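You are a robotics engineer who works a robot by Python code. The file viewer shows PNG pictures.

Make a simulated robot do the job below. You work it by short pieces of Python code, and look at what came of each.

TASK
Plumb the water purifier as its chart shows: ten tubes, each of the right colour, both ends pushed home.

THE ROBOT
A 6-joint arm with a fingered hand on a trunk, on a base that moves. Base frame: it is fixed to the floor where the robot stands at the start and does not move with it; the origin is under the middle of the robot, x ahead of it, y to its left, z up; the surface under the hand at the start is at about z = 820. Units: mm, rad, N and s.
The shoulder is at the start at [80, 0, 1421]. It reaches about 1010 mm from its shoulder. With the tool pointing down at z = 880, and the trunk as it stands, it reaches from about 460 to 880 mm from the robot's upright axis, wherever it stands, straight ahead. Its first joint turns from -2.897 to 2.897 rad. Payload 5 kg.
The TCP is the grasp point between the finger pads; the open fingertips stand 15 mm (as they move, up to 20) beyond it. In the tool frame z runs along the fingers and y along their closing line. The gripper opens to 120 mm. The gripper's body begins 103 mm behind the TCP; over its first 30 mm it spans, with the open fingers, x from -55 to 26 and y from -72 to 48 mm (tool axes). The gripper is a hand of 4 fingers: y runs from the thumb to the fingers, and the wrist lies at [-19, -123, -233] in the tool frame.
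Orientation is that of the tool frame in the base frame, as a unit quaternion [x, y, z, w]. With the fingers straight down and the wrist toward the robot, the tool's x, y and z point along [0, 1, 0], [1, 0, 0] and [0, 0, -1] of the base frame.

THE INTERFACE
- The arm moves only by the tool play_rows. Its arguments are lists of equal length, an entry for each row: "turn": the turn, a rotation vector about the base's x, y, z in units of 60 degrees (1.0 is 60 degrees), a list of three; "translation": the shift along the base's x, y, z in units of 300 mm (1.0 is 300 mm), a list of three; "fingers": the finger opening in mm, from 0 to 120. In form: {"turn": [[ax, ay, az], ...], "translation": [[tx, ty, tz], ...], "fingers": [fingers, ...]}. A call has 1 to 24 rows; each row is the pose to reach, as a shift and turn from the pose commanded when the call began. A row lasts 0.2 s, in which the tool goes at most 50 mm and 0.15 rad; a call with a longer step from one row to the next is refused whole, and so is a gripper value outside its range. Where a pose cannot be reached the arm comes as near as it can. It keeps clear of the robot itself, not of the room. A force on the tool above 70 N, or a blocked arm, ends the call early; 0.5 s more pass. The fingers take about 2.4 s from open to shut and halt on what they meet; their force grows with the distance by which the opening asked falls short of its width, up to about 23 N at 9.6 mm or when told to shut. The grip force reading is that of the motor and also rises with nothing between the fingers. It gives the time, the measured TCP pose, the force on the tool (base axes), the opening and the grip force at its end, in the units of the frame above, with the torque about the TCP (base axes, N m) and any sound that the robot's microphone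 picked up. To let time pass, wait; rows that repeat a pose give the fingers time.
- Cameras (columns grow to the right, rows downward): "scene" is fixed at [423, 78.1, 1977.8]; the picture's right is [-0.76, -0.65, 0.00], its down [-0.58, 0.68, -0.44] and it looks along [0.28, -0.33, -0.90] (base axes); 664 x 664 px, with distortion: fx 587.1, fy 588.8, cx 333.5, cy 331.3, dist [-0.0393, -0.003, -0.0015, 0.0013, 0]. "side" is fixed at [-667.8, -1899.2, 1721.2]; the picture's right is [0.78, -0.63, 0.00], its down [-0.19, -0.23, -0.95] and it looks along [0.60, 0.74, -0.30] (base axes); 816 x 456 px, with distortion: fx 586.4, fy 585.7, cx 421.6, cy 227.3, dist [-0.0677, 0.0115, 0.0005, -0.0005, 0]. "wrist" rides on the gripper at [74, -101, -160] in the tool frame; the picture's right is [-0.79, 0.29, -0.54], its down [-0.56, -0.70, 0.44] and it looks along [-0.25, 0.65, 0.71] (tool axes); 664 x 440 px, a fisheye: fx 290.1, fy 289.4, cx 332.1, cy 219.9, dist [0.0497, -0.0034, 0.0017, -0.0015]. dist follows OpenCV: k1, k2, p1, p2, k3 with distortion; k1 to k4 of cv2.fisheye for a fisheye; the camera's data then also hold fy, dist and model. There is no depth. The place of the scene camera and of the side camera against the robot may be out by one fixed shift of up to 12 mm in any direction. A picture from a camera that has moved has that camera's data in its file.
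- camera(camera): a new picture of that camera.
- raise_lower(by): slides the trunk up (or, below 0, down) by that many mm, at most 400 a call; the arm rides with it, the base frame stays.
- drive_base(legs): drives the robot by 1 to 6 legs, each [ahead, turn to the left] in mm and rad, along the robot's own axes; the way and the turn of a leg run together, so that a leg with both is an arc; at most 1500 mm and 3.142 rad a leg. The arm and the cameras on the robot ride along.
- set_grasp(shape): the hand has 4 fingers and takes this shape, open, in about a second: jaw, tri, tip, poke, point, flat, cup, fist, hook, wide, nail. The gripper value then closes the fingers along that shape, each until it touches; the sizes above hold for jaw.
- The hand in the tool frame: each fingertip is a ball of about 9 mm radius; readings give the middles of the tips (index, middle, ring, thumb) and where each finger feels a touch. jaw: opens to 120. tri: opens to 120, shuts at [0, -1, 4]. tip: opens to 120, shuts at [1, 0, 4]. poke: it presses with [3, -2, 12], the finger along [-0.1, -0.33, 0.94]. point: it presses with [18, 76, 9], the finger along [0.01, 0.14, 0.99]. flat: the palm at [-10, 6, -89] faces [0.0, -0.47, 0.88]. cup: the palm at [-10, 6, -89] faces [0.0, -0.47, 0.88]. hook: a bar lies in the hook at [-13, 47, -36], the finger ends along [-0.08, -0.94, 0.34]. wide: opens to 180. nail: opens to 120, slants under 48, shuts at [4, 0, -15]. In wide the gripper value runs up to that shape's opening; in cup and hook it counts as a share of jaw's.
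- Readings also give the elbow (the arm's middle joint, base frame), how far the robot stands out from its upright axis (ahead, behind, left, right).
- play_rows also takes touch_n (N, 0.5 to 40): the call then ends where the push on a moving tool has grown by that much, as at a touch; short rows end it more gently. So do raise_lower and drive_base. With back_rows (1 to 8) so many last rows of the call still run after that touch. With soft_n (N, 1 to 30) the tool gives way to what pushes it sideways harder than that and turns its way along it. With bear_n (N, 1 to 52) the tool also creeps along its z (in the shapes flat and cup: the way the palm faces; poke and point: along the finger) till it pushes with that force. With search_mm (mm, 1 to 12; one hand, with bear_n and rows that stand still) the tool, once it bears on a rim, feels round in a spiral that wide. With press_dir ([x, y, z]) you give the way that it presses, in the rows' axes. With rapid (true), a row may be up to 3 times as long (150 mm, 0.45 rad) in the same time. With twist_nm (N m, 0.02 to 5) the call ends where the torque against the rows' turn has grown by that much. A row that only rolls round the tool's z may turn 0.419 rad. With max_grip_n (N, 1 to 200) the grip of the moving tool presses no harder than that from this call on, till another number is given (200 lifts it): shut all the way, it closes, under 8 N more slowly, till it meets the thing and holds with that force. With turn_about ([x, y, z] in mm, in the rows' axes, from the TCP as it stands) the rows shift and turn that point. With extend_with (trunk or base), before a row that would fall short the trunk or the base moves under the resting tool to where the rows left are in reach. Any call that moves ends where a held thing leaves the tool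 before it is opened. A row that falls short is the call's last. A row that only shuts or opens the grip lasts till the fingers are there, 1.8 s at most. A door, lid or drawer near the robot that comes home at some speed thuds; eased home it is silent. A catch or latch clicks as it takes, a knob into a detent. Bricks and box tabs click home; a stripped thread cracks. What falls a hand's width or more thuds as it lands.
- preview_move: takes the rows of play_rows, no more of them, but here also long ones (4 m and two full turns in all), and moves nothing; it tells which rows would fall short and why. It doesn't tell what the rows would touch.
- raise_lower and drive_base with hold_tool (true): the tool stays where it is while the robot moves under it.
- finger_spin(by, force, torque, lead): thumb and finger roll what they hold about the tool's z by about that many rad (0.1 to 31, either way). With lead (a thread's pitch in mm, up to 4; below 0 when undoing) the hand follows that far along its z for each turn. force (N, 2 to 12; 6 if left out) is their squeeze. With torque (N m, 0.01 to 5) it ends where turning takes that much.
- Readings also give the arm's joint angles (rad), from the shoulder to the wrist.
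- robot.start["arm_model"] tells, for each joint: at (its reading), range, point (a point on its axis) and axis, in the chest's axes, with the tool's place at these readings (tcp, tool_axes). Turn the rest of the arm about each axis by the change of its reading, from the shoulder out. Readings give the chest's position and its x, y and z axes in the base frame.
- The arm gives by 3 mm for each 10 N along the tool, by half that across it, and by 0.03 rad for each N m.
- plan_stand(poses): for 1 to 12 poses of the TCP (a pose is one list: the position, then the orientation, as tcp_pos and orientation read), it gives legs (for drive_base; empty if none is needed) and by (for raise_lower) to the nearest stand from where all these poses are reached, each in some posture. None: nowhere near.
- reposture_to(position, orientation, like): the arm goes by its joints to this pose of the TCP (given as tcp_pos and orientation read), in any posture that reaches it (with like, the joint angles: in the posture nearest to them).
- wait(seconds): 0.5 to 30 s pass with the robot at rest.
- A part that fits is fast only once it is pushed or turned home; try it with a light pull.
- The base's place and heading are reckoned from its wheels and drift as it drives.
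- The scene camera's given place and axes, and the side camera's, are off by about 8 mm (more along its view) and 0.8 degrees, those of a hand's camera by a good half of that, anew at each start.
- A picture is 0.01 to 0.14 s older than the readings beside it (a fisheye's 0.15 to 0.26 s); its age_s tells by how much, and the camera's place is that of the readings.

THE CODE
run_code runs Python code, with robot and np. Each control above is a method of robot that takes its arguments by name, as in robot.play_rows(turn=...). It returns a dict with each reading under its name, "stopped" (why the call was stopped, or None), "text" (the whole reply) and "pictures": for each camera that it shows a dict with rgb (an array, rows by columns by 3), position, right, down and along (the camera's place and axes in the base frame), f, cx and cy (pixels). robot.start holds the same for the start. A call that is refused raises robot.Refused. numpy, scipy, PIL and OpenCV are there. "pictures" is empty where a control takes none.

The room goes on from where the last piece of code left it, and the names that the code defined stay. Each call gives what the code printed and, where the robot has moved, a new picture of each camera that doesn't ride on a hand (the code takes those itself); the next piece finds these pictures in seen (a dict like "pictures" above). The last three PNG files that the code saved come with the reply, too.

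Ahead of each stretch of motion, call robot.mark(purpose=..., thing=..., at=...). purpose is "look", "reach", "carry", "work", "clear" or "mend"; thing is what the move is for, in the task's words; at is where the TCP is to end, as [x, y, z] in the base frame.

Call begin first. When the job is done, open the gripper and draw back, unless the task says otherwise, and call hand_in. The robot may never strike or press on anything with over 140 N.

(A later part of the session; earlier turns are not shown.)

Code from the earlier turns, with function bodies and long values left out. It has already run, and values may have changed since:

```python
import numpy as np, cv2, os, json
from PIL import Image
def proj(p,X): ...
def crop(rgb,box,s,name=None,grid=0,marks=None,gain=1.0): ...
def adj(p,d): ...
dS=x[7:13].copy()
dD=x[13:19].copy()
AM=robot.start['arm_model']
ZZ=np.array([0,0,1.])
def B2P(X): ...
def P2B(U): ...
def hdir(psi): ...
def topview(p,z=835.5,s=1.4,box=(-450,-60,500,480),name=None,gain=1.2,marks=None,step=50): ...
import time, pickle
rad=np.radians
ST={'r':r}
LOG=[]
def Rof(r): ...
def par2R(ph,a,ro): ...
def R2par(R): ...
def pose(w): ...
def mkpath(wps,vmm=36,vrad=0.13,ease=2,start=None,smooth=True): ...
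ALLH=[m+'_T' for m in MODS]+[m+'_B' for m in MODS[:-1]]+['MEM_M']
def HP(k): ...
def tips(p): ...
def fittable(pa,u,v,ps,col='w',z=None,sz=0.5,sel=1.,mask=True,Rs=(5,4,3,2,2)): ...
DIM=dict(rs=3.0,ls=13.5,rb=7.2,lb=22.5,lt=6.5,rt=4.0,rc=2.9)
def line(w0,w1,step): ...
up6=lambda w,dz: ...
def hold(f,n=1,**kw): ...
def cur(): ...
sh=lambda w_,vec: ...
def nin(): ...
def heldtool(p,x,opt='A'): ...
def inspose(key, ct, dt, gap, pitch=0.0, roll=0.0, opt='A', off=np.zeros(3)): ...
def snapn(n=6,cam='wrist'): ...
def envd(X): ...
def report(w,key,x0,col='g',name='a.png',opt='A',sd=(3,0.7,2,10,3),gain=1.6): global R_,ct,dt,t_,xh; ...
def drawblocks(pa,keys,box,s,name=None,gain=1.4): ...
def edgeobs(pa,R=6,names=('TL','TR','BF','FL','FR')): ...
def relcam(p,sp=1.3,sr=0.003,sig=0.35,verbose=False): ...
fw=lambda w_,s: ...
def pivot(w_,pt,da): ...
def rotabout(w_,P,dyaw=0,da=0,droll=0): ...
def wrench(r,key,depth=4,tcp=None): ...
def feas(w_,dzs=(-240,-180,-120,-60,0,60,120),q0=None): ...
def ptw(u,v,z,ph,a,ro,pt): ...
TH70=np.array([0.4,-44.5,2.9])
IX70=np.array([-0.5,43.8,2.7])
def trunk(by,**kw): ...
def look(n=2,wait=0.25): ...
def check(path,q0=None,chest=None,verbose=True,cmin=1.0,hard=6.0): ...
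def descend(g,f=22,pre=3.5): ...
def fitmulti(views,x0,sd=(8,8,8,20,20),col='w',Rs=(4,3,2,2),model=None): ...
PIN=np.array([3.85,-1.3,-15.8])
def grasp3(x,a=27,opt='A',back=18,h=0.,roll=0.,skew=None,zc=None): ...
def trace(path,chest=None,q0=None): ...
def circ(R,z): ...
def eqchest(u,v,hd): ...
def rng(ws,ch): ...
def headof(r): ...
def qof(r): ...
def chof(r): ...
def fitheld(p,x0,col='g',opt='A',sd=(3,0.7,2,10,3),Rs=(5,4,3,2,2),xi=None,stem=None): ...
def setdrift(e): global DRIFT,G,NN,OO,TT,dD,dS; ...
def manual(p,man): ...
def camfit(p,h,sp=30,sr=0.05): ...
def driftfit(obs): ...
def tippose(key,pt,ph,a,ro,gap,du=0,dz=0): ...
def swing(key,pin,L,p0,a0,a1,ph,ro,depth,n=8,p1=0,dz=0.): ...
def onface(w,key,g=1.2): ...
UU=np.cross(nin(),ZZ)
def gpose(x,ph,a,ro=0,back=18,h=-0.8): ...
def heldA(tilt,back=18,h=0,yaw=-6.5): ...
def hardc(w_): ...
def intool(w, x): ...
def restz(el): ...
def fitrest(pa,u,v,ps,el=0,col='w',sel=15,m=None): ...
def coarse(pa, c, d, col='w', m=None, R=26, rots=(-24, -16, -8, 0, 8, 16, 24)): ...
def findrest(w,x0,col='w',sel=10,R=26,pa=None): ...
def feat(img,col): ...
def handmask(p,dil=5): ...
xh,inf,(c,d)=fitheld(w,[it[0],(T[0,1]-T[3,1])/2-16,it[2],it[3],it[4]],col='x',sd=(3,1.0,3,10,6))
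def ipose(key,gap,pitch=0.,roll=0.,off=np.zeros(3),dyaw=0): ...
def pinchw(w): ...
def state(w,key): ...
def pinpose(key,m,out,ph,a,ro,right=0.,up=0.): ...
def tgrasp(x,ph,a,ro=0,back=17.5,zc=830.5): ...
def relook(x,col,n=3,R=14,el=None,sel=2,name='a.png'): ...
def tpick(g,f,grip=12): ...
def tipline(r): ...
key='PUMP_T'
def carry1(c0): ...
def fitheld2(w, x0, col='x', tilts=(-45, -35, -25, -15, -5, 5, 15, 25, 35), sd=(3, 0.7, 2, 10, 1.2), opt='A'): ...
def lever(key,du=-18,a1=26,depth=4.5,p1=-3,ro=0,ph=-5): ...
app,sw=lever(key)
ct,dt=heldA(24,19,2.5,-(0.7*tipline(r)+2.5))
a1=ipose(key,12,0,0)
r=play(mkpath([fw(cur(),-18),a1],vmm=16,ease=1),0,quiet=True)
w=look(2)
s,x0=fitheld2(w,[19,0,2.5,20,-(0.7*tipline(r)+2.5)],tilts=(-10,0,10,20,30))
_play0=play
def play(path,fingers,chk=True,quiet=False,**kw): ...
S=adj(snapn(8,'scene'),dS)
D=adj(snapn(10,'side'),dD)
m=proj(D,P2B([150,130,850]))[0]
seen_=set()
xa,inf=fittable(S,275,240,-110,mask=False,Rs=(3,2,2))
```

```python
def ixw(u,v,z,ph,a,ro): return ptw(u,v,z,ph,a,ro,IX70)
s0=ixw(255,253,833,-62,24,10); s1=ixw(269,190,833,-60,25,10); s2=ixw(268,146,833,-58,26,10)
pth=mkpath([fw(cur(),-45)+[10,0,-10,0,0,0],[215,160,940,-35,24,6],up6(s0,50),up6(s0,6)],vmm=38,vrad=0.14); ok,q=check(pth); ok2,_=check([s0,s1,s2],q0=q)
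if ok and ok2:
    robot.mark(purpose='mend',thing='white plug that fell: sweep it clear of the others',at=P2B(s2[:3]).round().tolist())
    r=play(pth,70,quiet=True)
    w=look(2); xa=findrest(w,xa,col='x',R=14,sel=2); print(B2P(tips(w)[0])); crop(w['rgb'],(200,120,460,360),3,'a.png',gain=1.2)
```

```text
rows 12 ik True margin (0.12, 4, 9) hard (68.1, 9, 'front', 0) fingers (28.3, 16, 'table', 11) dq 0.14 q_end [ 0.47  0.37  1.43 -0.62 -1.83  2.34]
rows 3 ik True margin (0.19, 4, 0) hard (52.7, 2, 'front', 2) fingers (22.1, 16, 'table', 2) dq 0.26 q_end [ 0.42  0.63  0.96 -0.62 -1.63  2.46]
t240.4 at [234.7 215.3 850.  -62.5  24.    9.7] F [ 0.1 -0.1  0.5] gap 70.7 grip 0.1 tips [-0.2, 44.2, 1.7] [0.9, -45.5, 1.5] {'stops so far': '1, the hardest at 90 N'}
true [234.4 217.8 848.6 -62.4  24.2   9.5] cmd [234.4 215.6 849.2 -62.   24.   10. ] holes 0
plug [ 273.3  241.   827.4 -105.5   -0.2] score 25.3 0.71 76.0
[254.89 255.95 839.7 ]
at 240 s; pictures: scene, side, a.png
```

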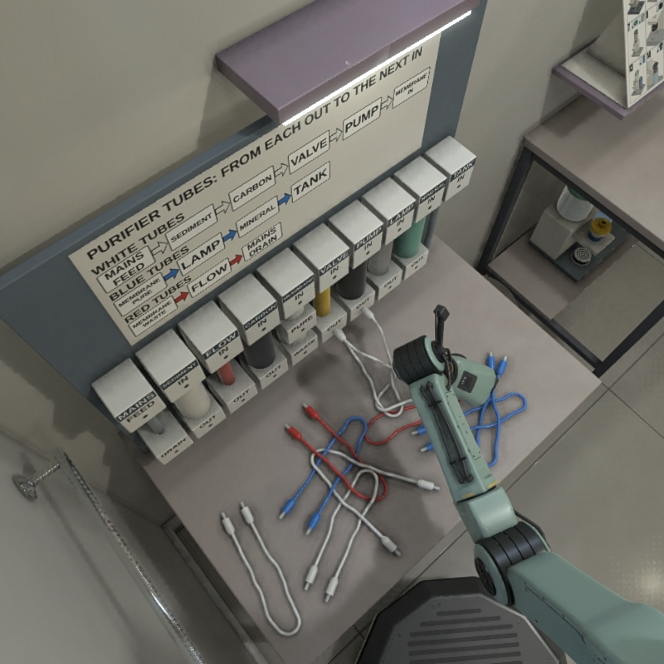

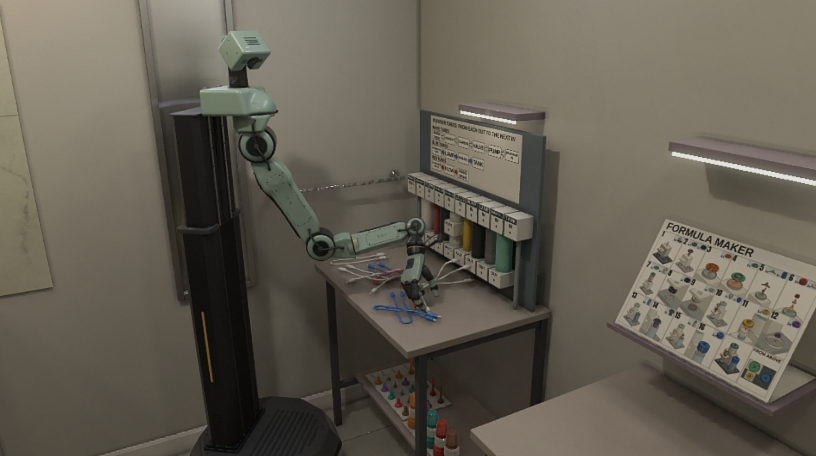

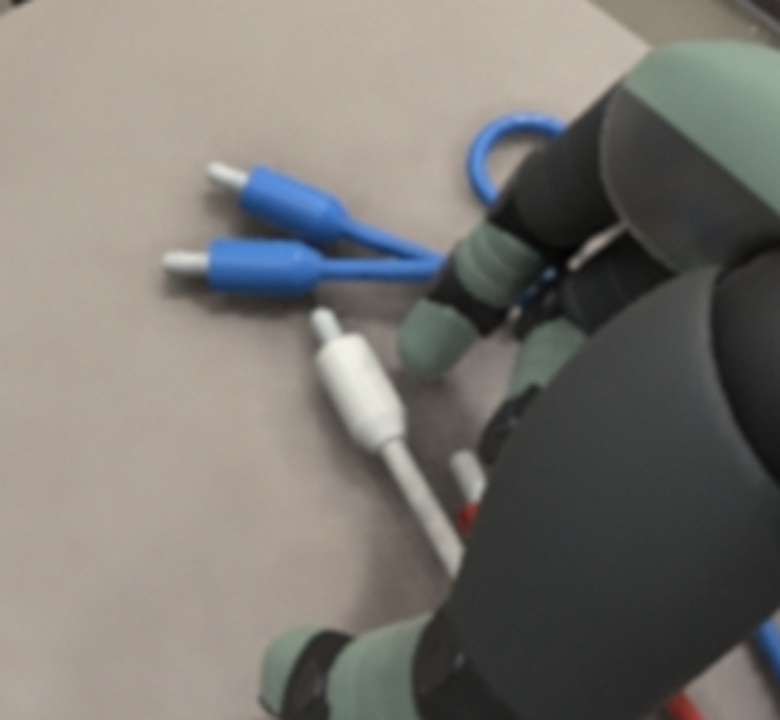

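```python
ST['cmd']=w['true']; dv=np.array([1.5,2,0,0,0,0])
r=play(line(cur(),up6(s0+dv,-6),1.8),70,touch_n=2.5,chk=False)
dz=cur()[2]+1.2-s0[2]; print(dz)
r=play(mkpath([up6(s0+dv,dz),up6(s1,dz),up6(s2,dz)],vmm=20,ease=1),70,quiet=True)
w=look(2); xs=findrest(w,[285,128,827.3,-76,0],col='x',R=30,sel=3); crop(w['rgb'],(200,120,460,360),3,'b.png',gain=1.2)
```

```text
t242.3 at [237.9 214.7 841.3 -62.2  23.8  10. ] F [-0.4 -0.4  0.5] gap 70.7 grip 0.1 tips [-0.2, 44.2, 1.7] [0.9, -45.5, 1.5] touch [[-7.2, 45.9, 12.3], None, None, None] STOP stopped in row 7: the force on the tool changed by as much as was asked; the commanded pose now lies on the ro {'stops so far': '1, the hardest at 90 N'}
-0.7351688350011045
t244.1 at [243.7 111.4 843.3 -58.3  26.   10. ] F [-0.1 -0.6  0.3] gap 70.7 grip 0.0 tips [-0.2, 44.2, 1.7] [0.3, -45.0, 2.3] {'stops so far': '1, the hardest at 90 N'}
true [244.9 112.  841.9 -57.8  26.1   9.7] cmd [244.8 110.2 842.5 -58.   26.   10. ] holes 1
plug [278.3 127.3 827.4 -70.3  -0.2] score 21.3 0.81 72.0
at 244 s; pictures: scene, side, b.png
```

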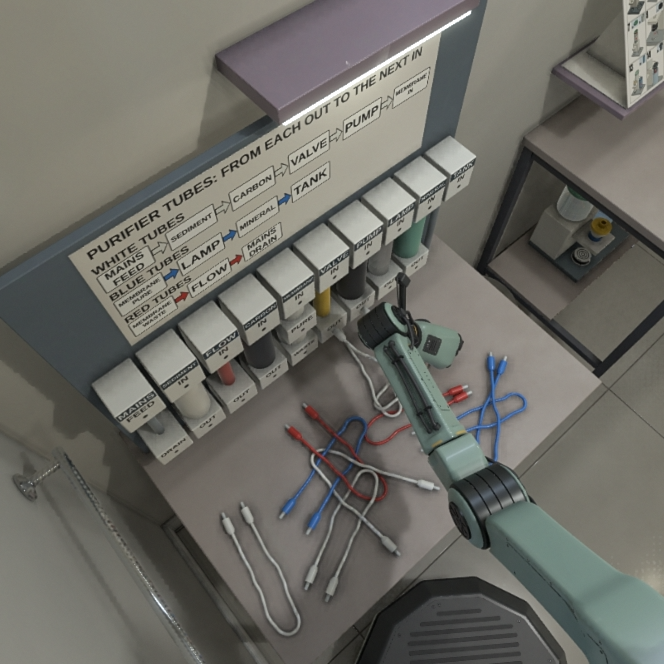

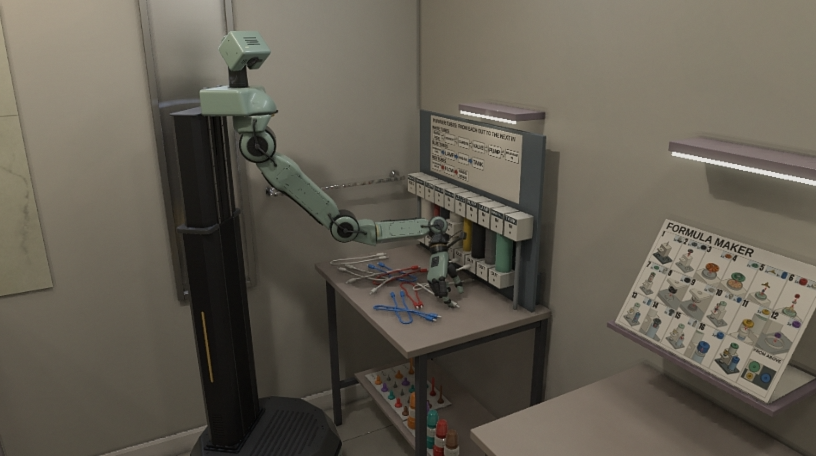

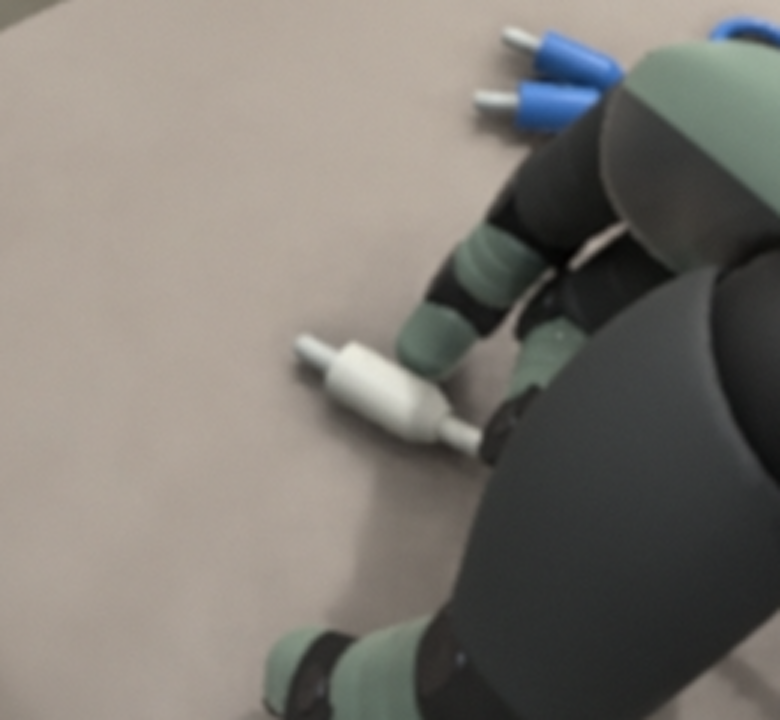

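```python
ST['cmd']=w['true']; c0=cur(); g=tgrasp(xs,-68,27); g=sh(g,4*hdir(rad(-160))); e=up6(g,6); check([g]); print(c0,g)
f=np.array([.15,.35,.6,.85,1,1]); fz=np.array([0,0.05,.25,.55,.85,1]); P=c0+(e-c0)*f[:,None]; P[:,2]=c0[2]+(e[2]-c0[2])*fz
r=play(P,[60,50,42,34,34,34],chk=False,touch_n=4)
w,xa=relook(xs,'x',R=30)
```

```text
rows 1 ik False margin (0.23, 5, 0) hard (36.5, 2, 'front', 0) fingers (0.3, 14, 'table', 0) dq 0.64 q_end [ 0.42  0.88  0.33 -0.72 -1.55  2.78]
[244.87 111.96 841.91 -57.78  26.07   9.74] [267.14 136.76 814.67 -68.    27.     0.  ]
t246.3 at [265.9 136.  820.9 -68.2  27.3   0.4] F [-0.2 -0.6  1.1] gap 33.6 grip 0.1 tips [2.8, 25.8, -15.1] [2.9, -26.9, -16.0] {'stops so far': '1, the hardest at 90 N'}
true [267.2 138.2 821.4 -68.1  27.4   0.3] cmd [267.1 136.8 820.7 -68.   27.    0. ] holes 0
plug [280.6 145.2 827.4 -75.4  -0.6] score 18.7 0.99 83.0
in tool [15.2 10.8  9.6 28.   7.4]
at 246 s; pictures: scene, side, a.png
```

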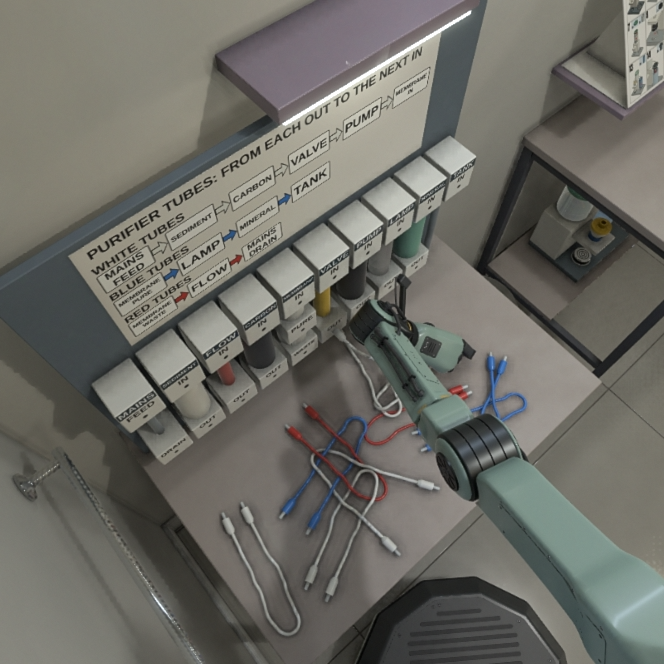

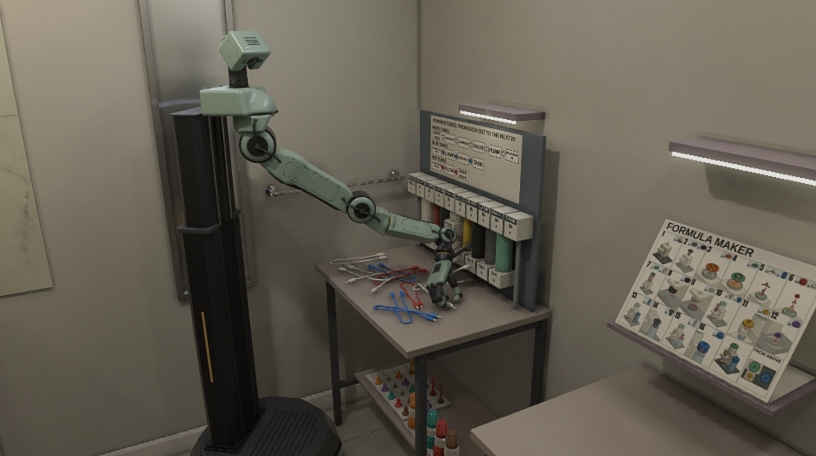

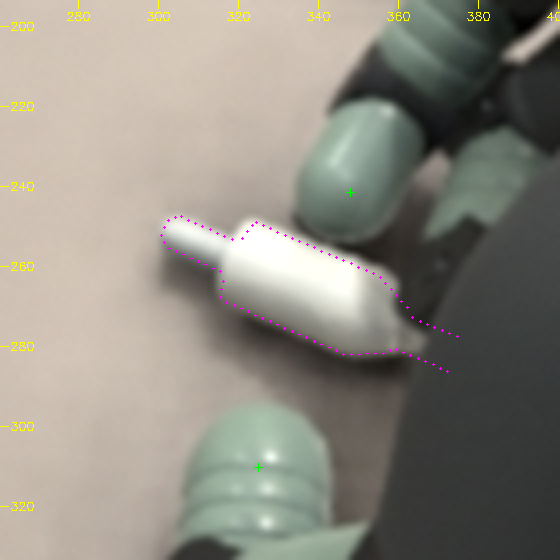

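```python
def amin(key,depth,ro,dyaw=0,back=17.5):
    for a in np.arange(0,45):
        c_,d_=heldA(a,back,0,-6.5+dyaw)
        if hardc(inspose(key,c_,d_,-depth,roll=ro))>5: return a
    return 45
def tpick(g,f):
    c0=cur()
    if c0[2]>g[2]+6.5: r=play(mkpath([up6(g,3.5)],vmm=10,ease=1),f,quiet=True)
    r=play(line(cur(),up6(g,3),3)[:-1].tolist()+line(up6(g,4.4),up6(g,-5),1.4).tolist(),max(24,f-6),touch_n=2.5,chk=False)
    r=hold(0,1,bear_n=3,press_dir=[0,0,-1],max_grip_n=200); ST['cmd']=None
    if not r.get('touch') or r['finger_gap']<2: raise RuntimeError('no plug')
    return r
def quick(col,x0):
    global xh,ct,dt
    p=snapn(1); xh,inf,_=fitheld(p,x0,col=col,sd=(1.5,0.7,1.2,8,1.0),Rs=(5,3,2)); ct,dt=heldtool(p,xh); print('quick',xh.round(1),inf['rms'],inf['W']); return p
def approach(key,ro,col,x0,am=None,tilts=(-10,0,8,16,24,32)):
    # at the look point: localise, fit the plug, go to 5 mm, refit, enter
    global w,wq
    t0=time.time(); r=ST['r']; w=look(1,0.2); x0=list(x0); x0[4]=-(0.7*tipline(r)+2.5)
    s,x0=fitheld2(w,x0,col=col,tilts=tilts); report(w,key,x0,col=col,name=None,sd=(3,0.7,2,10,1.0)); ST['cmd']=w['true']; print('dt',time.time()-t0)
    am=AM[key] if am is None else am; p=max(0,am-xh[3])
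    if p>14 or s<7: raise RuntimeError('check plug')
    a1=ipose(key,5,p,ro,off=-5*np.tan(rad(p))*ZZ); r=play(mkpath([a1],vmm=16,ease=1),0,quiet=True)
    time.sleep(0.15); x0=xh.copy(); x0[4]=-(0.7*tipline(r)+2.5); wq=quick(col,x0)
    p=max(0,am-xh[3]); a1=ipose(key,2.5,p,ro,off=-3.5*np.tan(rad(p))*ZZ); a2=ipose(key,-3,p,ro,off=2*np.tan(rad(p))*ZZ)
    return p,np.r_[line(cur(),a1,2.5),line(a1,a2,1.1)]
AM={k:amin(k,3,0) for k in ALLH if k.endswith('_T')}; print(AM)
key='PUMP_T'; g=sh(tgrasp(xa,-68,27),-3*hdir(rad(-158))); ct,dt=heldA(20,17.5,2.5); lk=ipose(key,38,3,0)
def carry1(c0): return mkpath([c0+[-2,0,25,5,0,0],[225,125,900,-38,27,0],[175,85,1010,-10,26,0],lk],start=c0,vmm=42,vrad=0.14,ease=1)
ok,_=check(np.r_[[g],carry1(g)])
if ok:
    robot.mark(purpose='reach',thing='white tube, end for PUMP IN',at=P2B(g[:3]).round().tolist())
    r=tpick(g,34)
    robot.mark(purpose='carry',thing='white tube, end for PUMP IN',at=P2B(fw(lk,52)[:3]).round().tolist())
    r=play(carry1(cur()),0,quiet=True)
    try:
        p,pth=approach(key,0,'g',[17.5,0,2.5,20,0])
        r=play(np.r_[pth,line(pth[-1],fw(pth[-1],6),1.2)] if p<4 else pth,0,touch_n=6,chk=False); print(wrench(r,key))
    finally:
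        w2=look(2); Image.fromarray(np.hstack([report(w,key,xh,col='g',name=None),report(w2,key,xh,col='g',name=None,sd=(3,.7,2,10,1))])).save('b.png'); state(w2,key)
```

```text
{'MAINS_T': np.int64(0), 'SED_T': np.int64(4), 'FLOW_T': np.int64(4), 'CARB_T': np.int64(4), 'MEM_T': np.int64(4), 'VALVE_T': np.int64(4), 'PUMP_T': np.int64(4), 'LAMP_T': np.int64(4), 'MIN_T': np.int64(4), 'TANK_T': np.int64(4)}
rows 12 ik True margin (0.18, 4, 11) hard (37.9, 11, 'table', 0) fingers (-0.8, 14, 'table', 0) dq 0.25 q_end [ 0.33  0.63  1.71 -0.63 -1.83  1.31]
t246.9 at [266.  144.8 817.9 -68.1  26.8   0.2] F [ 0.2 -0.7  0.9] gap 33.8 grip 0.1 tips [2.8, 25.8, -15.1] [2.8, -26.9, -16.9] {'stops so far': '1, the hardest at 90 N'}
t249.1 at [266.8 144.5 815.6 -68.1  26.8   0.2] F [ 0.4 -0.2  1.3] gap 28.2 grip 0.1 tips [4.1, 24.3, -15.0] [2.9, -24.5, -15.9] touch [None, None, None, [-1.3, -24.2, -6.9]] STOP stopped in row 6: the force on the tool changed by as much as was asked; the commanded pose now lies on the ro {'stops so far': '1, the hardest at 90 N'}
t251.2 at [265.6 143.7 813.5 -68.2  26.4   0.1] F [-0.7  0.3  3.7] gap 7.6 grip 23.0 tips [7.6, 10.8, -14.7] [3.3, -16.1, -17.3] touch [[7.9, 5.0, -13.4], None, None, [3.9, -10.6, -12.2]] {'stops so far': '1, the hardest at 90 N'}
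t254.3 at [ 160.2   59.  1094.9   -6.7   23.     0.4] F [ 0.5 -0.4 -0.5] gap 5.4 grip 10.2 tips [4.9, 12.0, -13.6] [4.8, -16.0, -16.2] touch [[2.0, 4.4, -10.5], None, None, [1.6, -9.4, -9.9]] {'stops so far': '1, the hardest at 90 N'}
true [ 159.1   59.4 1094.1   -6.8   23.     0.2] cmd [ 159.6   59.9 1094.8   -6.6   23.     0.3] holes 4
held [15.22 -0.12  4.7   0.56 -2.56] 0.53 48.0 | tip-hole (u,v,z) [ 1.6 39.   6.4] yaw,pitch 3.7 21.9
dt 3.641248941421509
t255.7 at [ 158.8   33.2 1097.3   -2.9    3.9    0.6] F [-0.4  1.  -0.6] gap 5.3 grip 10.2 tips [9.7, 9.6, -14.1] [3.0, -15.7, -16.2] touch [[5.9, 5.0, -8.4], None, None, [4.5, -8.6, -10.0]] {'stops so far': '1, the hardest at 90 N'}
quick [ 14.4   0.3   3.9 -10.  -12.6] 0.78 31.0
t258.2 at [ 159.5   24.3 1092.4  -12.3    3.8    2.9] F [-0.3  1.7 -0.8] gap 5.3 grip 11.3 tips [5.0, 11.3, -13.6] [4.2, -16.3, -15.7] touch [[1.9, 4.5, -8.4], None, None, [1.3, -10.2, -8.0]] {'stops so far': '1, the hardest at 90 N'}
(array([-1.7,  0.3, -0.8]), array([-25., -64., -33.]))
true [ 157.6   26.7 1092.8  -12.1    3.8    2.8] cmd [ 158.1   23.9 1091.8  -12.4    3.7    3. ] holes 0
held [ 16.52   0.38   3.84  -9.   -10.7 ] 0.76 40.0 | tip-hole (u,v,z) [-2.3 39.9 12.3] yaw,pitch -4.9 29.9
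held [ 16.86   0.35   4.12 -10.09 -10.69] 0.96 3.0 | tip-hole (u,v,z) [ 0.5 -0.8  1.4] yaw,pitch 1.5 14.1
pinch-hole (right,out,up) [-0.7 29.9 -2.1] tipline 1.7
at 259 s; pictures: scene, side, b.png
```

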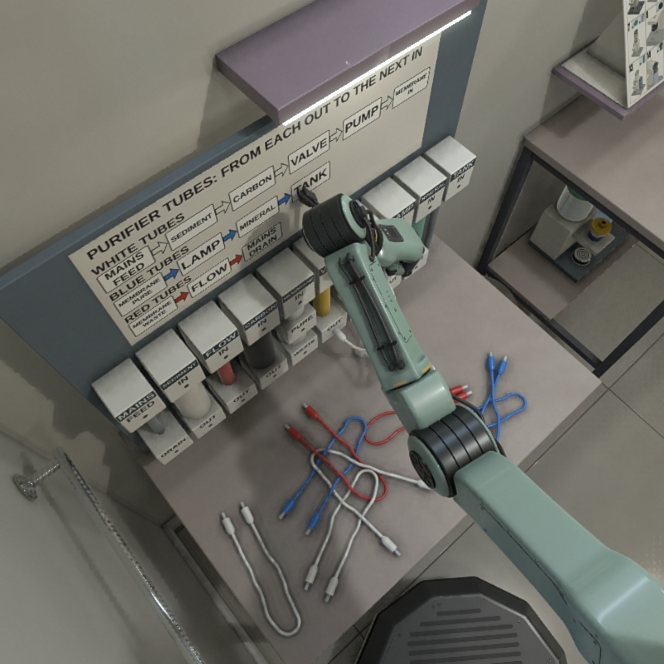

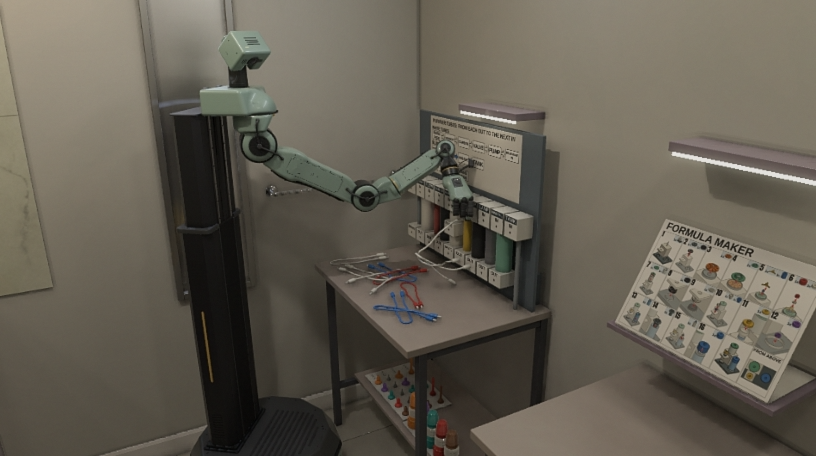

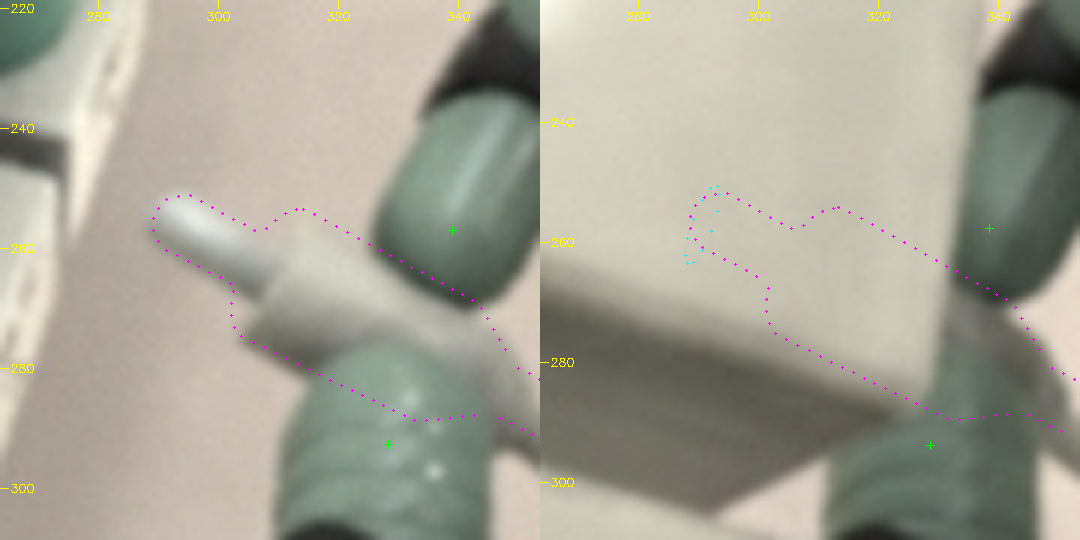

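```python
YAW=-6.
report(w,key,[15.2,0,4.5,-3,YAW],col='g',name=None,sd=(3,0.7,2,10,0.5))
a1=ipose(key,15,4-xh[3],0,off=-1*ZZ); print(a1)
r=play(mkpath([fw(cur(),-6),a1],vmm=9,ease=1),0)
w3=look(3); relcam(w3,verbose=True); report(w3,key,xh,col='g',name='b.png',sd=(3,0.7,2,10,0.5))
drawblocks(w3['cam'],['VALVE_T','PUMP_T','LAMP_T','MIN_T','TANK_T'],(0,0,440,440),2.4,name='a.png',gain=1.1);
```

```text
held [15.48  0.04  4.44 -3.61 -5.96] 0.66 46.0 | tip-hole (u,v,z) [-0.  39.4  8.8] yaw,pitch 0.1 25.6
[ 158.64   41.47 1094.28   -6.05    3.96    0.79]
rows 3 ik True margin (0.03, 4, 0) hard (3.2, 0, 'back', 0) fingers (12.5, 13, 'front', 0) dq 0.09 q_end [ 0.31  0.85  1.33 -0.69 -1.96  1.18]
Traceback (most recent call last):
  File "code141", line 4, in <module>
    r=play(mkpath([fw(cur(),-6),a1],vmm=9,ease=1),0)
  File "code135", line 3, in play
    r=_play0(path,fingers,chk=chk,quiet=quiet,**kw)
  File "code27", line 10, in play
    if not ok: raise RuntimeError('path check failed')
               ^^^^^^^^^^^^^^^^^^^^^^^^^^^^^^^^^^^^^^^
RuntimeError: path check failed
at 259 s; pictures: none, as the robot has not moved
```

```python
a1=ipose(key,15,7-xh[3],0,off=-1*ZZ); pth=mkpath([fw(cur(),-6),a1],vmm=9,ease=1); check(pth)
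r=play(pth,0,chk=False); r=trunk(70,hold_tool=True)
w3=look(3); relcam(w3,verbose=True); report(w3,key,xh,col='g',name='b.png',sd=(3,0.7,2,10,0.5))
drawblocks(w3['cam'],['VALVE_T','PUMP_T','LAMP_T','MIN_T','TANK_T'],(0,0,440,440),2.4,name='a.png',gain=1.1);
```

```text
rows 3 ik True margin (0.03, 4, 0) hard (3.7, 0, 'back', 0) fingers (12.5, 13, 'front', 0) dq 0.12 q_end [ 0.32  0.82  1.38 -0.67 -1.94  1.2 ]
t260.1 at [ 159.7   41.8 1093.9   -5.9    7.3    1.1] F [-0.1 -0.6 -0.1] gap 5.1 grip 9.9 tips [5.0, 11.3, -13.6] [3.3, -17.8, -16.0] touch [[2.5, 3.9, -8.1], None, None, [0.0, -9.9, -9.5]] {'stops so far': '1, the hardest at 90 N'}
t261.7 at [ 159.    42.5 1093.    -6.     7.4    1.2] F [-0.1 -0.2 -0.3] gap 4.7 grip 9.9 tips [6.4, 11.2, -13.6] [3.5, -16.0, -16.0] touch [[2.7, 5.2, -7.6], None, None, [1.1, -9.1, -9.2]] {'stops so far': '1, the hardest at 90 N'}
true [ 157.7   43.3 1093.    -5.9    7.3    1.2] cmd [ 158.6   40.7 1092.5   -6.     6.9    1.1] holes 0
edges {np.str_('TR'): (0.44, 47), np.str_('TL'): (0.57, 38)} e [ 0.31  2.3  -0.14  0.12 -0.02  0.11] sd [1.78 0.32 0.61]
held [14.6  -0.11  5.11 -4.14 -5.92] 0.49 49.0 | tip-hole (u,v,z) [-1.5 18.3 -0.9] yaw,pitch -0.1 11.5
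at 262 s; pictures: scene, side, b.png, a.png
```

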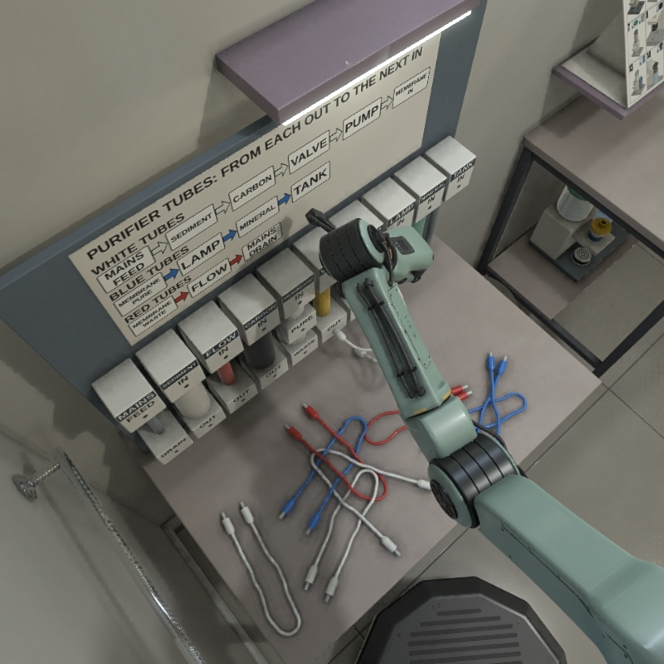

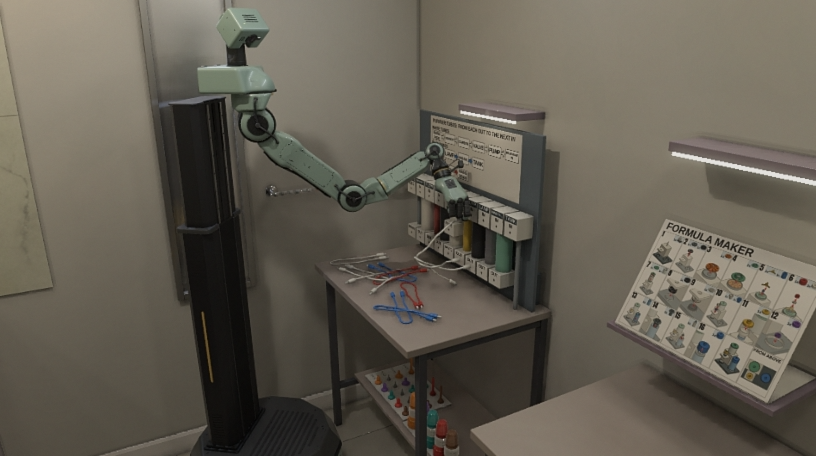

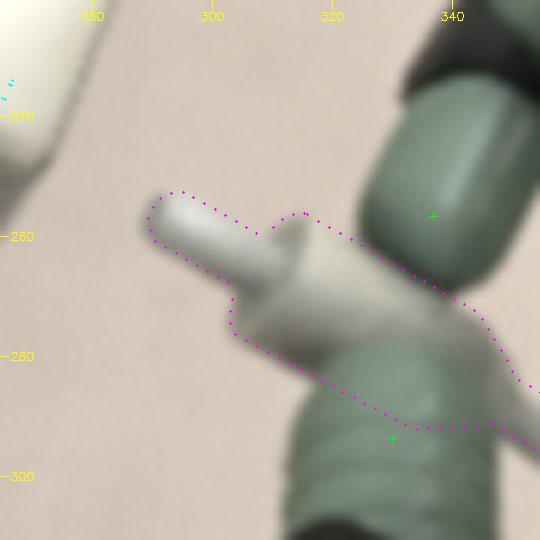

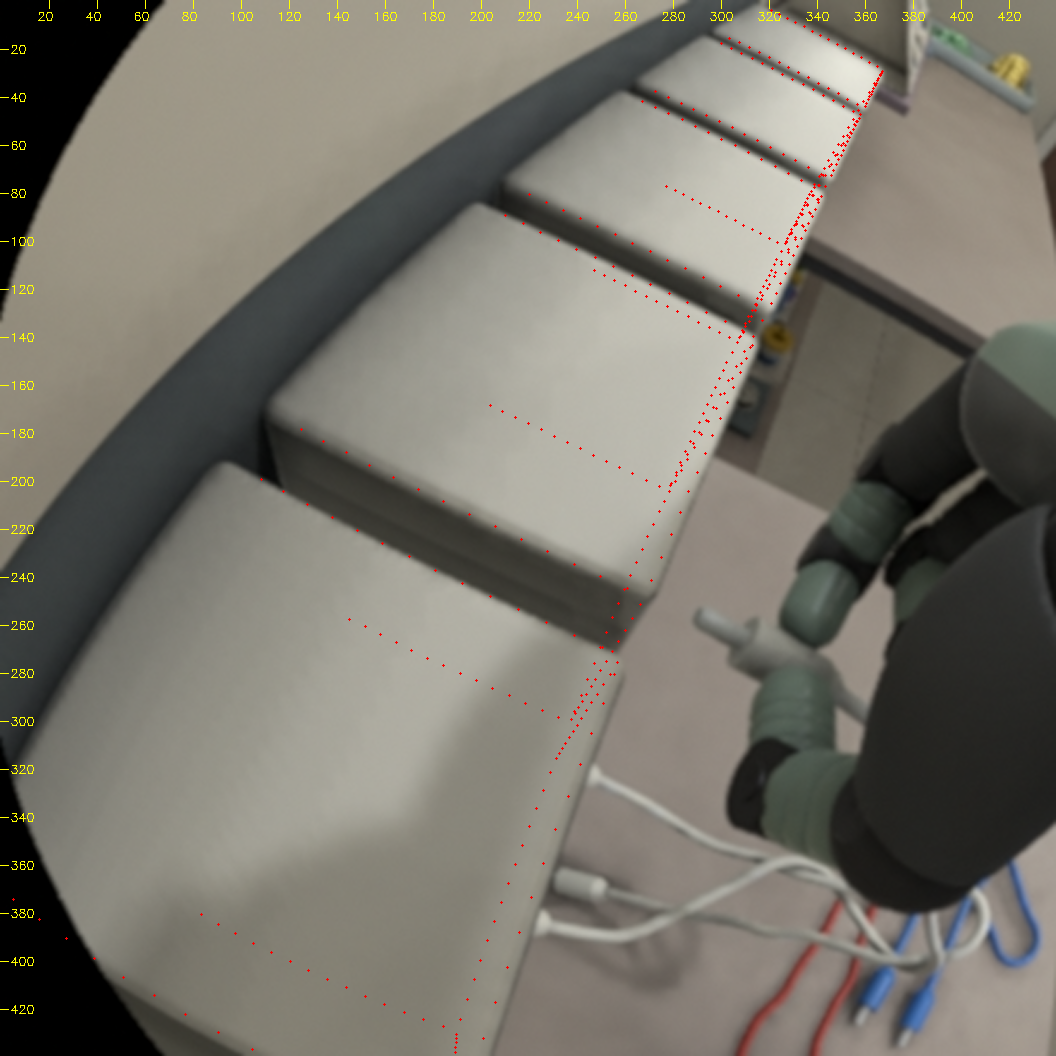

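```python
def enterpath(key,am,ro=0,depth=9.5,off=np.zeros(3),aend=None):
    p=max(0,am-xh[3]); tp_=np.tan(rad(p)); pin=ct-xh[0]*dt; L=xh[0]+DIM['ls']
    a1=ipose(key,2.5,p,ro,off=off-3.5*tp_*ZZ); a2=ipose(key,-2.5,p,ro,off=off+1.5*tp_*ZZ)
    ae=max(a2[4],amin(key,depth,ro,back=xh[0])) if aend is None else aend
    a3=ptw(*B2P(HP(key)+off+(depth-L)*nin()),a2[3]-1,ae,a2[5],pin)
    mid=(a2+a3)/2; mid[2]=a3[2]-0.15*(a3[2]-a2[2]); mid[4]=a2[4]+0.75*(a3[4]-a2[4])
    return a1,np.r_[line(a1,a2,1.25),line(a2,mid,1.3),line(mid,a3,1.3)]
ST['cmd']=(w3['true']*[1,0,1,1,1,1])+[0,42.0,0,0,0,0]
a1,pth=enterpath(key,5); print(a1,pth[-1]); check(np.r_[[a1],pth])
r=play(mkpath([a1],vmm=8,ease=1),0,chk=False)
r=play(pth,0,touch_n=6,chk=False); print(wrench(r,key))
w2=look(2); state(w2,key); crop(w2['rgb'],(260,200,400,340),5,'b.png',gain=1.3,grid=20);
```

```text
[ 159.2    28.11 1094.74   -5.99    4.95    0.94] [ 159.19   16.14 1099.66   -6.99    7.      0.94]
rows 13 ik True margin (0.18, 4, 0) hard (7.4, 0, 'back', 12) fingers (7.2, 13, 'front', 12) dq 0.10 q_end [ 0.31  0.82  1.2  -0.64 -1.81  1.34]
t263.3 at [ 159.6   29.1 1094.6   -6.3    4.7    0.9] F [ 0.1 -0.5 -0.9] gap 4.7 grip 10.4 tips [6.1, 11.1, -12.6] [3.5, -16.0, -16.0] touch [[2.6, 4.1, -7.3], None, None, [1.1, -10.0, -9.1]] {'stops so far': '1, the hardest at 90 N'}
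t265.9 at [ 160.7   18.1 1098.2   -7.1    6.6    0.8] F [-2.2  4.5 -1.5] gap 4.1 grip 22.9 tips [6.1, 11.1, -12.6] [0.5, -15.8, -15.8] touch [[1.1, 3.5, -6.6], None, None, [-0.5, -9.3, -8.8]] {'stops so far': '1, the hardest at 90 N'}
(array([-4.5,  2.2, -1.5]), array([ 27., -31., -29.]))
true [ 159.    20.  1098.6   -6.7    6.6    1. ] cmd [ 159.2   16.1 1099.7   -7.     7.     0.9] holes 0
pinch-hole (right,out,up) [-0.2 25.2  3.1] tipline 11.8
at 266 s; pictures: scene, side, b.png
```

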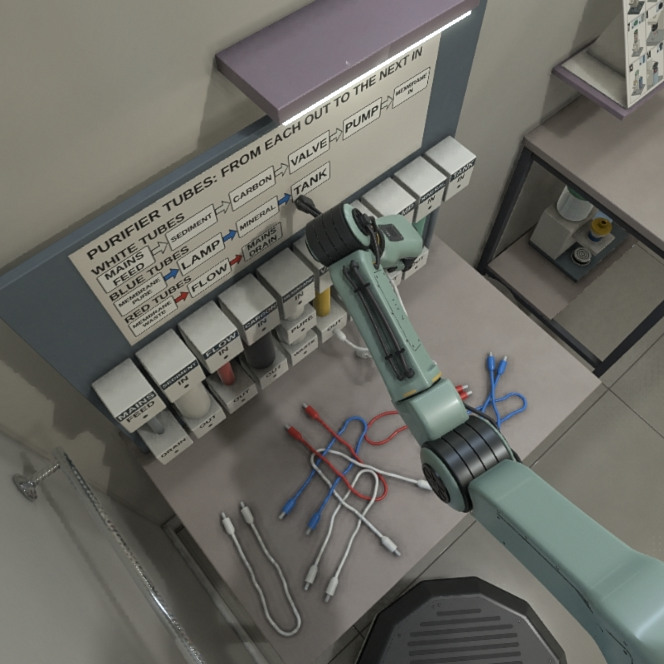

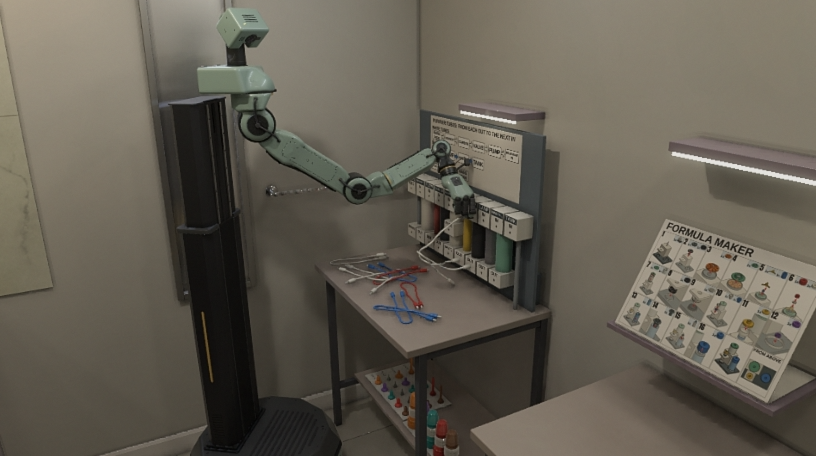

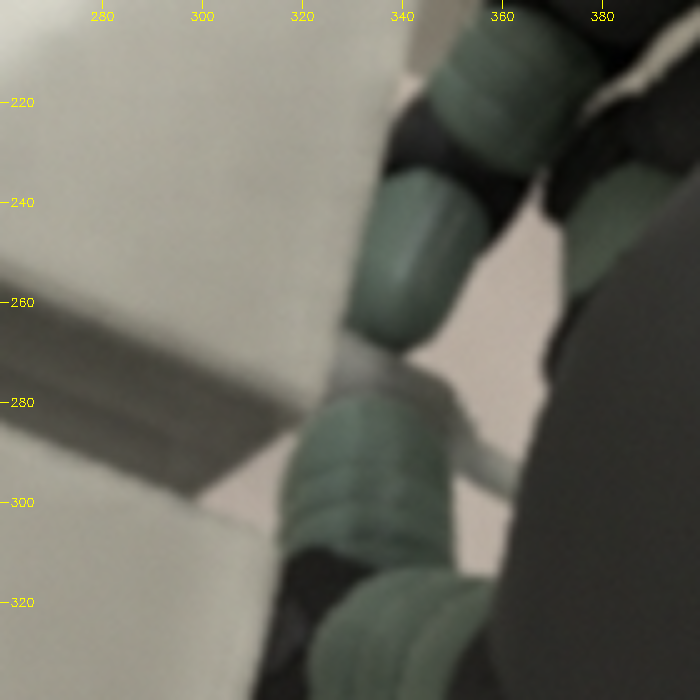

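```python
c0=cur(); pin=ct-xh[0]*dt; p_,R0=pose(c0); P=p_+R0@pin
a3=ptw(*B2P(P-1.6*UU+6*nin()-0.5*ZZ),-9.5,11,1,pin); check([a3,fw(a3,6)])
mid=(c0+a3)/2; mid[0]=a3[0]; mid[3:]=a3[3:]*0.8+c0[3:]*0.2; mid=ptw(*B2P(P-1.6*UU+1*nin()-0.5*ZZ),*mid[3:],pin)
r=play(np.r_[[(c0+mid)/2,mid],line(mid,a3,1.3)],0,touch_n=7,chk=False); print(wrench(r,key))
w2=look(2); state(w2,key); crop(w2['rgb'],(260,200,400,340),5,'b.png',gain=1.3,grid=20);
```

```text
rows 2 ik True margin (0.23, 4, 0) hard (2.9, 0, 'back', 1) fingers (-4.5, 14, 'front', 1) dq 0.09 q_end [ 0.3   0.83  1.17 -0.64 -1.76  1.44]
t268.0 at [ 157.8   14.7 1098.9   -9.    10.5    0.9] F [0.5 4.4 0.1] gap 4.8 grip 22.8 tips [6.1, 11.1, -12.6] [0.6, -15.5, -17.6] touch [[2.2, 4.4, -8.7], None, None, [3.2, -9.4, -10.3]] STOP stopped in row 6: the force on the tool changed by as much as was asked; the commanded pose now lies on the ro {'stops so far': '1, the hardest at 90 N'}
(array([-4.4, -0.5,  0.1]), array([-13.,  30., 102.]))
true [ 157.    15.6 1098.6   -9.    10.6    1. ] cmd [ 157.8   14.7 1098.9   -9.    10.5    0.9] holes 0
pinch-hole (right,out,up) [-2.2 21.9  4.2] tipline 11.7
at 268 s; pictures: scene, side, b.png
```

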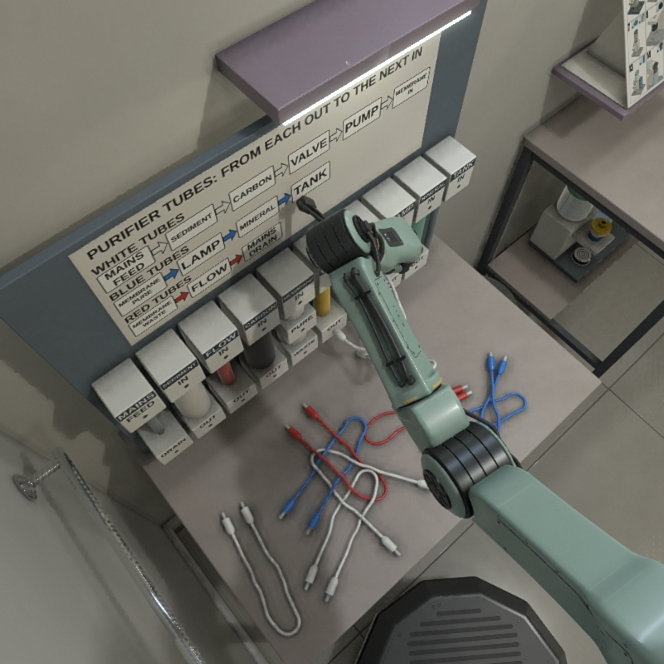

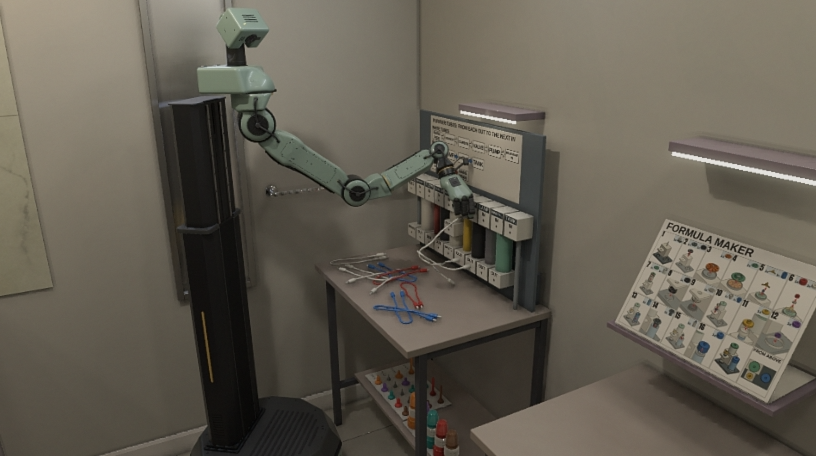

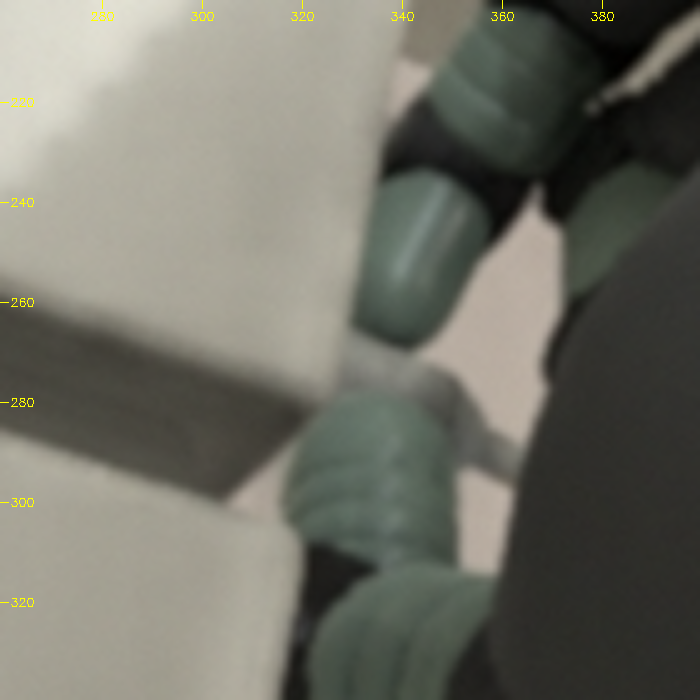

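```python
print([(l['time'],wrench(l,key)[0].tolist(),wrench(l,key)[1].tolist()) for l in LOG[-7:]])
def steer(key,M0,n=6,step=2.2,Fmax=13,dyaw=0.,da=0.,gain=0.8,pin=None,stop_out=None):
    pin=PIN if pin is None else pin
    for i in range(n):
        r=ST['r']; F,M=wrench(r,key); M=M-M0; c0=cur(); p_,R0=pose(c0); P=p_+R0@pin
        du=np.clip(gain*M[2]/65,-1.2,1.2); dz=np.clip(gain*M[1]/60,-1.2,1.2); s=np.clip((Fmax+F[0])*0.5,0,step)
        nx=ptw(*B2P(P+du*UU+dz*ZZ+s*nin()),c0[3]+(dyaw/2 if i<2 else 0),c0[4]+(da/2 if i<2 else 0),c0[5],pin)
        if hardc(fw(nx,F[0]*0.4))<3: print('clearance stop'); break
        with contextlib.redirect_stdout(io.StringIO()): r=play([nx],0,chk=False)
        F,M=wrench(r,key); T=np.array(r['fingertips']); out=-(np.array(r['tcp_pos'])+Rof(r)@((T[0]+T[3])/2)-HP(key))@nin()
        print(f"t{r['time']} du {du:.1f} dz {dz:.1f} s {s:.1f} -> F {F} M {M-M0} out {out:.1f} gap {r['finger_gap']} grip {r['grasp_force']} tl {tipline(r):.0f}",r.get('heard',''))
        if r.get('heard') or (stop_out and out<stop_out): break
    return r
import contextlib,io
M0=np.mean([wrench(l,key)[1] for l in LOG[-5:-2]],0); print(M0)
r=steer(key,M0,n=4,Fmax=10,dyaw=3.5,pin=pin,stop_out=16.5)
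w2=look(2); state(w2,key); crop(w2['rgb'],(260,200,400,340),5,'b.png',gain=1.3,grid=20);
```

```text
[(254.3, [0.4, -0.5, -0.5], [-32.0, -65.0, 33.0]), (255.7, [-1.0, 0.4, -0.6], [-10.0, -47.0, -28.0]), (258.2, [-1.7, 0.3, -0.8], [-25.0, -64.0, -33.0]), (260.1, [0.6, 0.1, -0.1], [3.0, -25.0, -3.0]), (263.3, [0.5, -0.1, -0.9], [13.0, -63.0, 6.0]), (265.9, [-4.5, 2.2, -1.5], [27.0, -31.0, -29.0]), (268.0, [-4.4, -0.5, 0.1], [-13.0, 30.0, 102.0])]
[ -3.   -50.67 -10.  ]
t268.5 du 1.2 dz 1.1 s 2.2 -> F [-9.2  1.9 -2.6] M [16.   47.67 -5.  ] out 20.3 gap 4.5 grip 22.9 tl 12 
t269.0 du -0.1 dz 0.6 s 0.4 -> F [-8.9  2.9 -2.5] M [ 13.   -53.33  22.  ] out 17.5 gap 4.5 grip 22.5 tl 7 
t269.2 du 0.3 dz -0.7 s 0.5 -> F [-9.5  3.  -2.6] M [ -4.     8.67 -11.  ] out 17.2 gap 4.5 grip 22.6 tl 6 
t269.6 du -0.1 dz 0.1 s 0.2 -> F [-10.2   3.1  -2. ] M [ 1.   13.67 15.  ] out 17.0 gap 4.5 grip 22.7 tl 7 
true [ 158.2   13.8 1099.5   -6.    10.6    1.2] cmd [ 159.3   11.2 1100.    -5.5   10.5    0.9] holes 0
pinch-hole (right,out,up) [-1.7 19.1  5. ] tipline 7.2
at 270 s; pictures: scene, side, b.png
```

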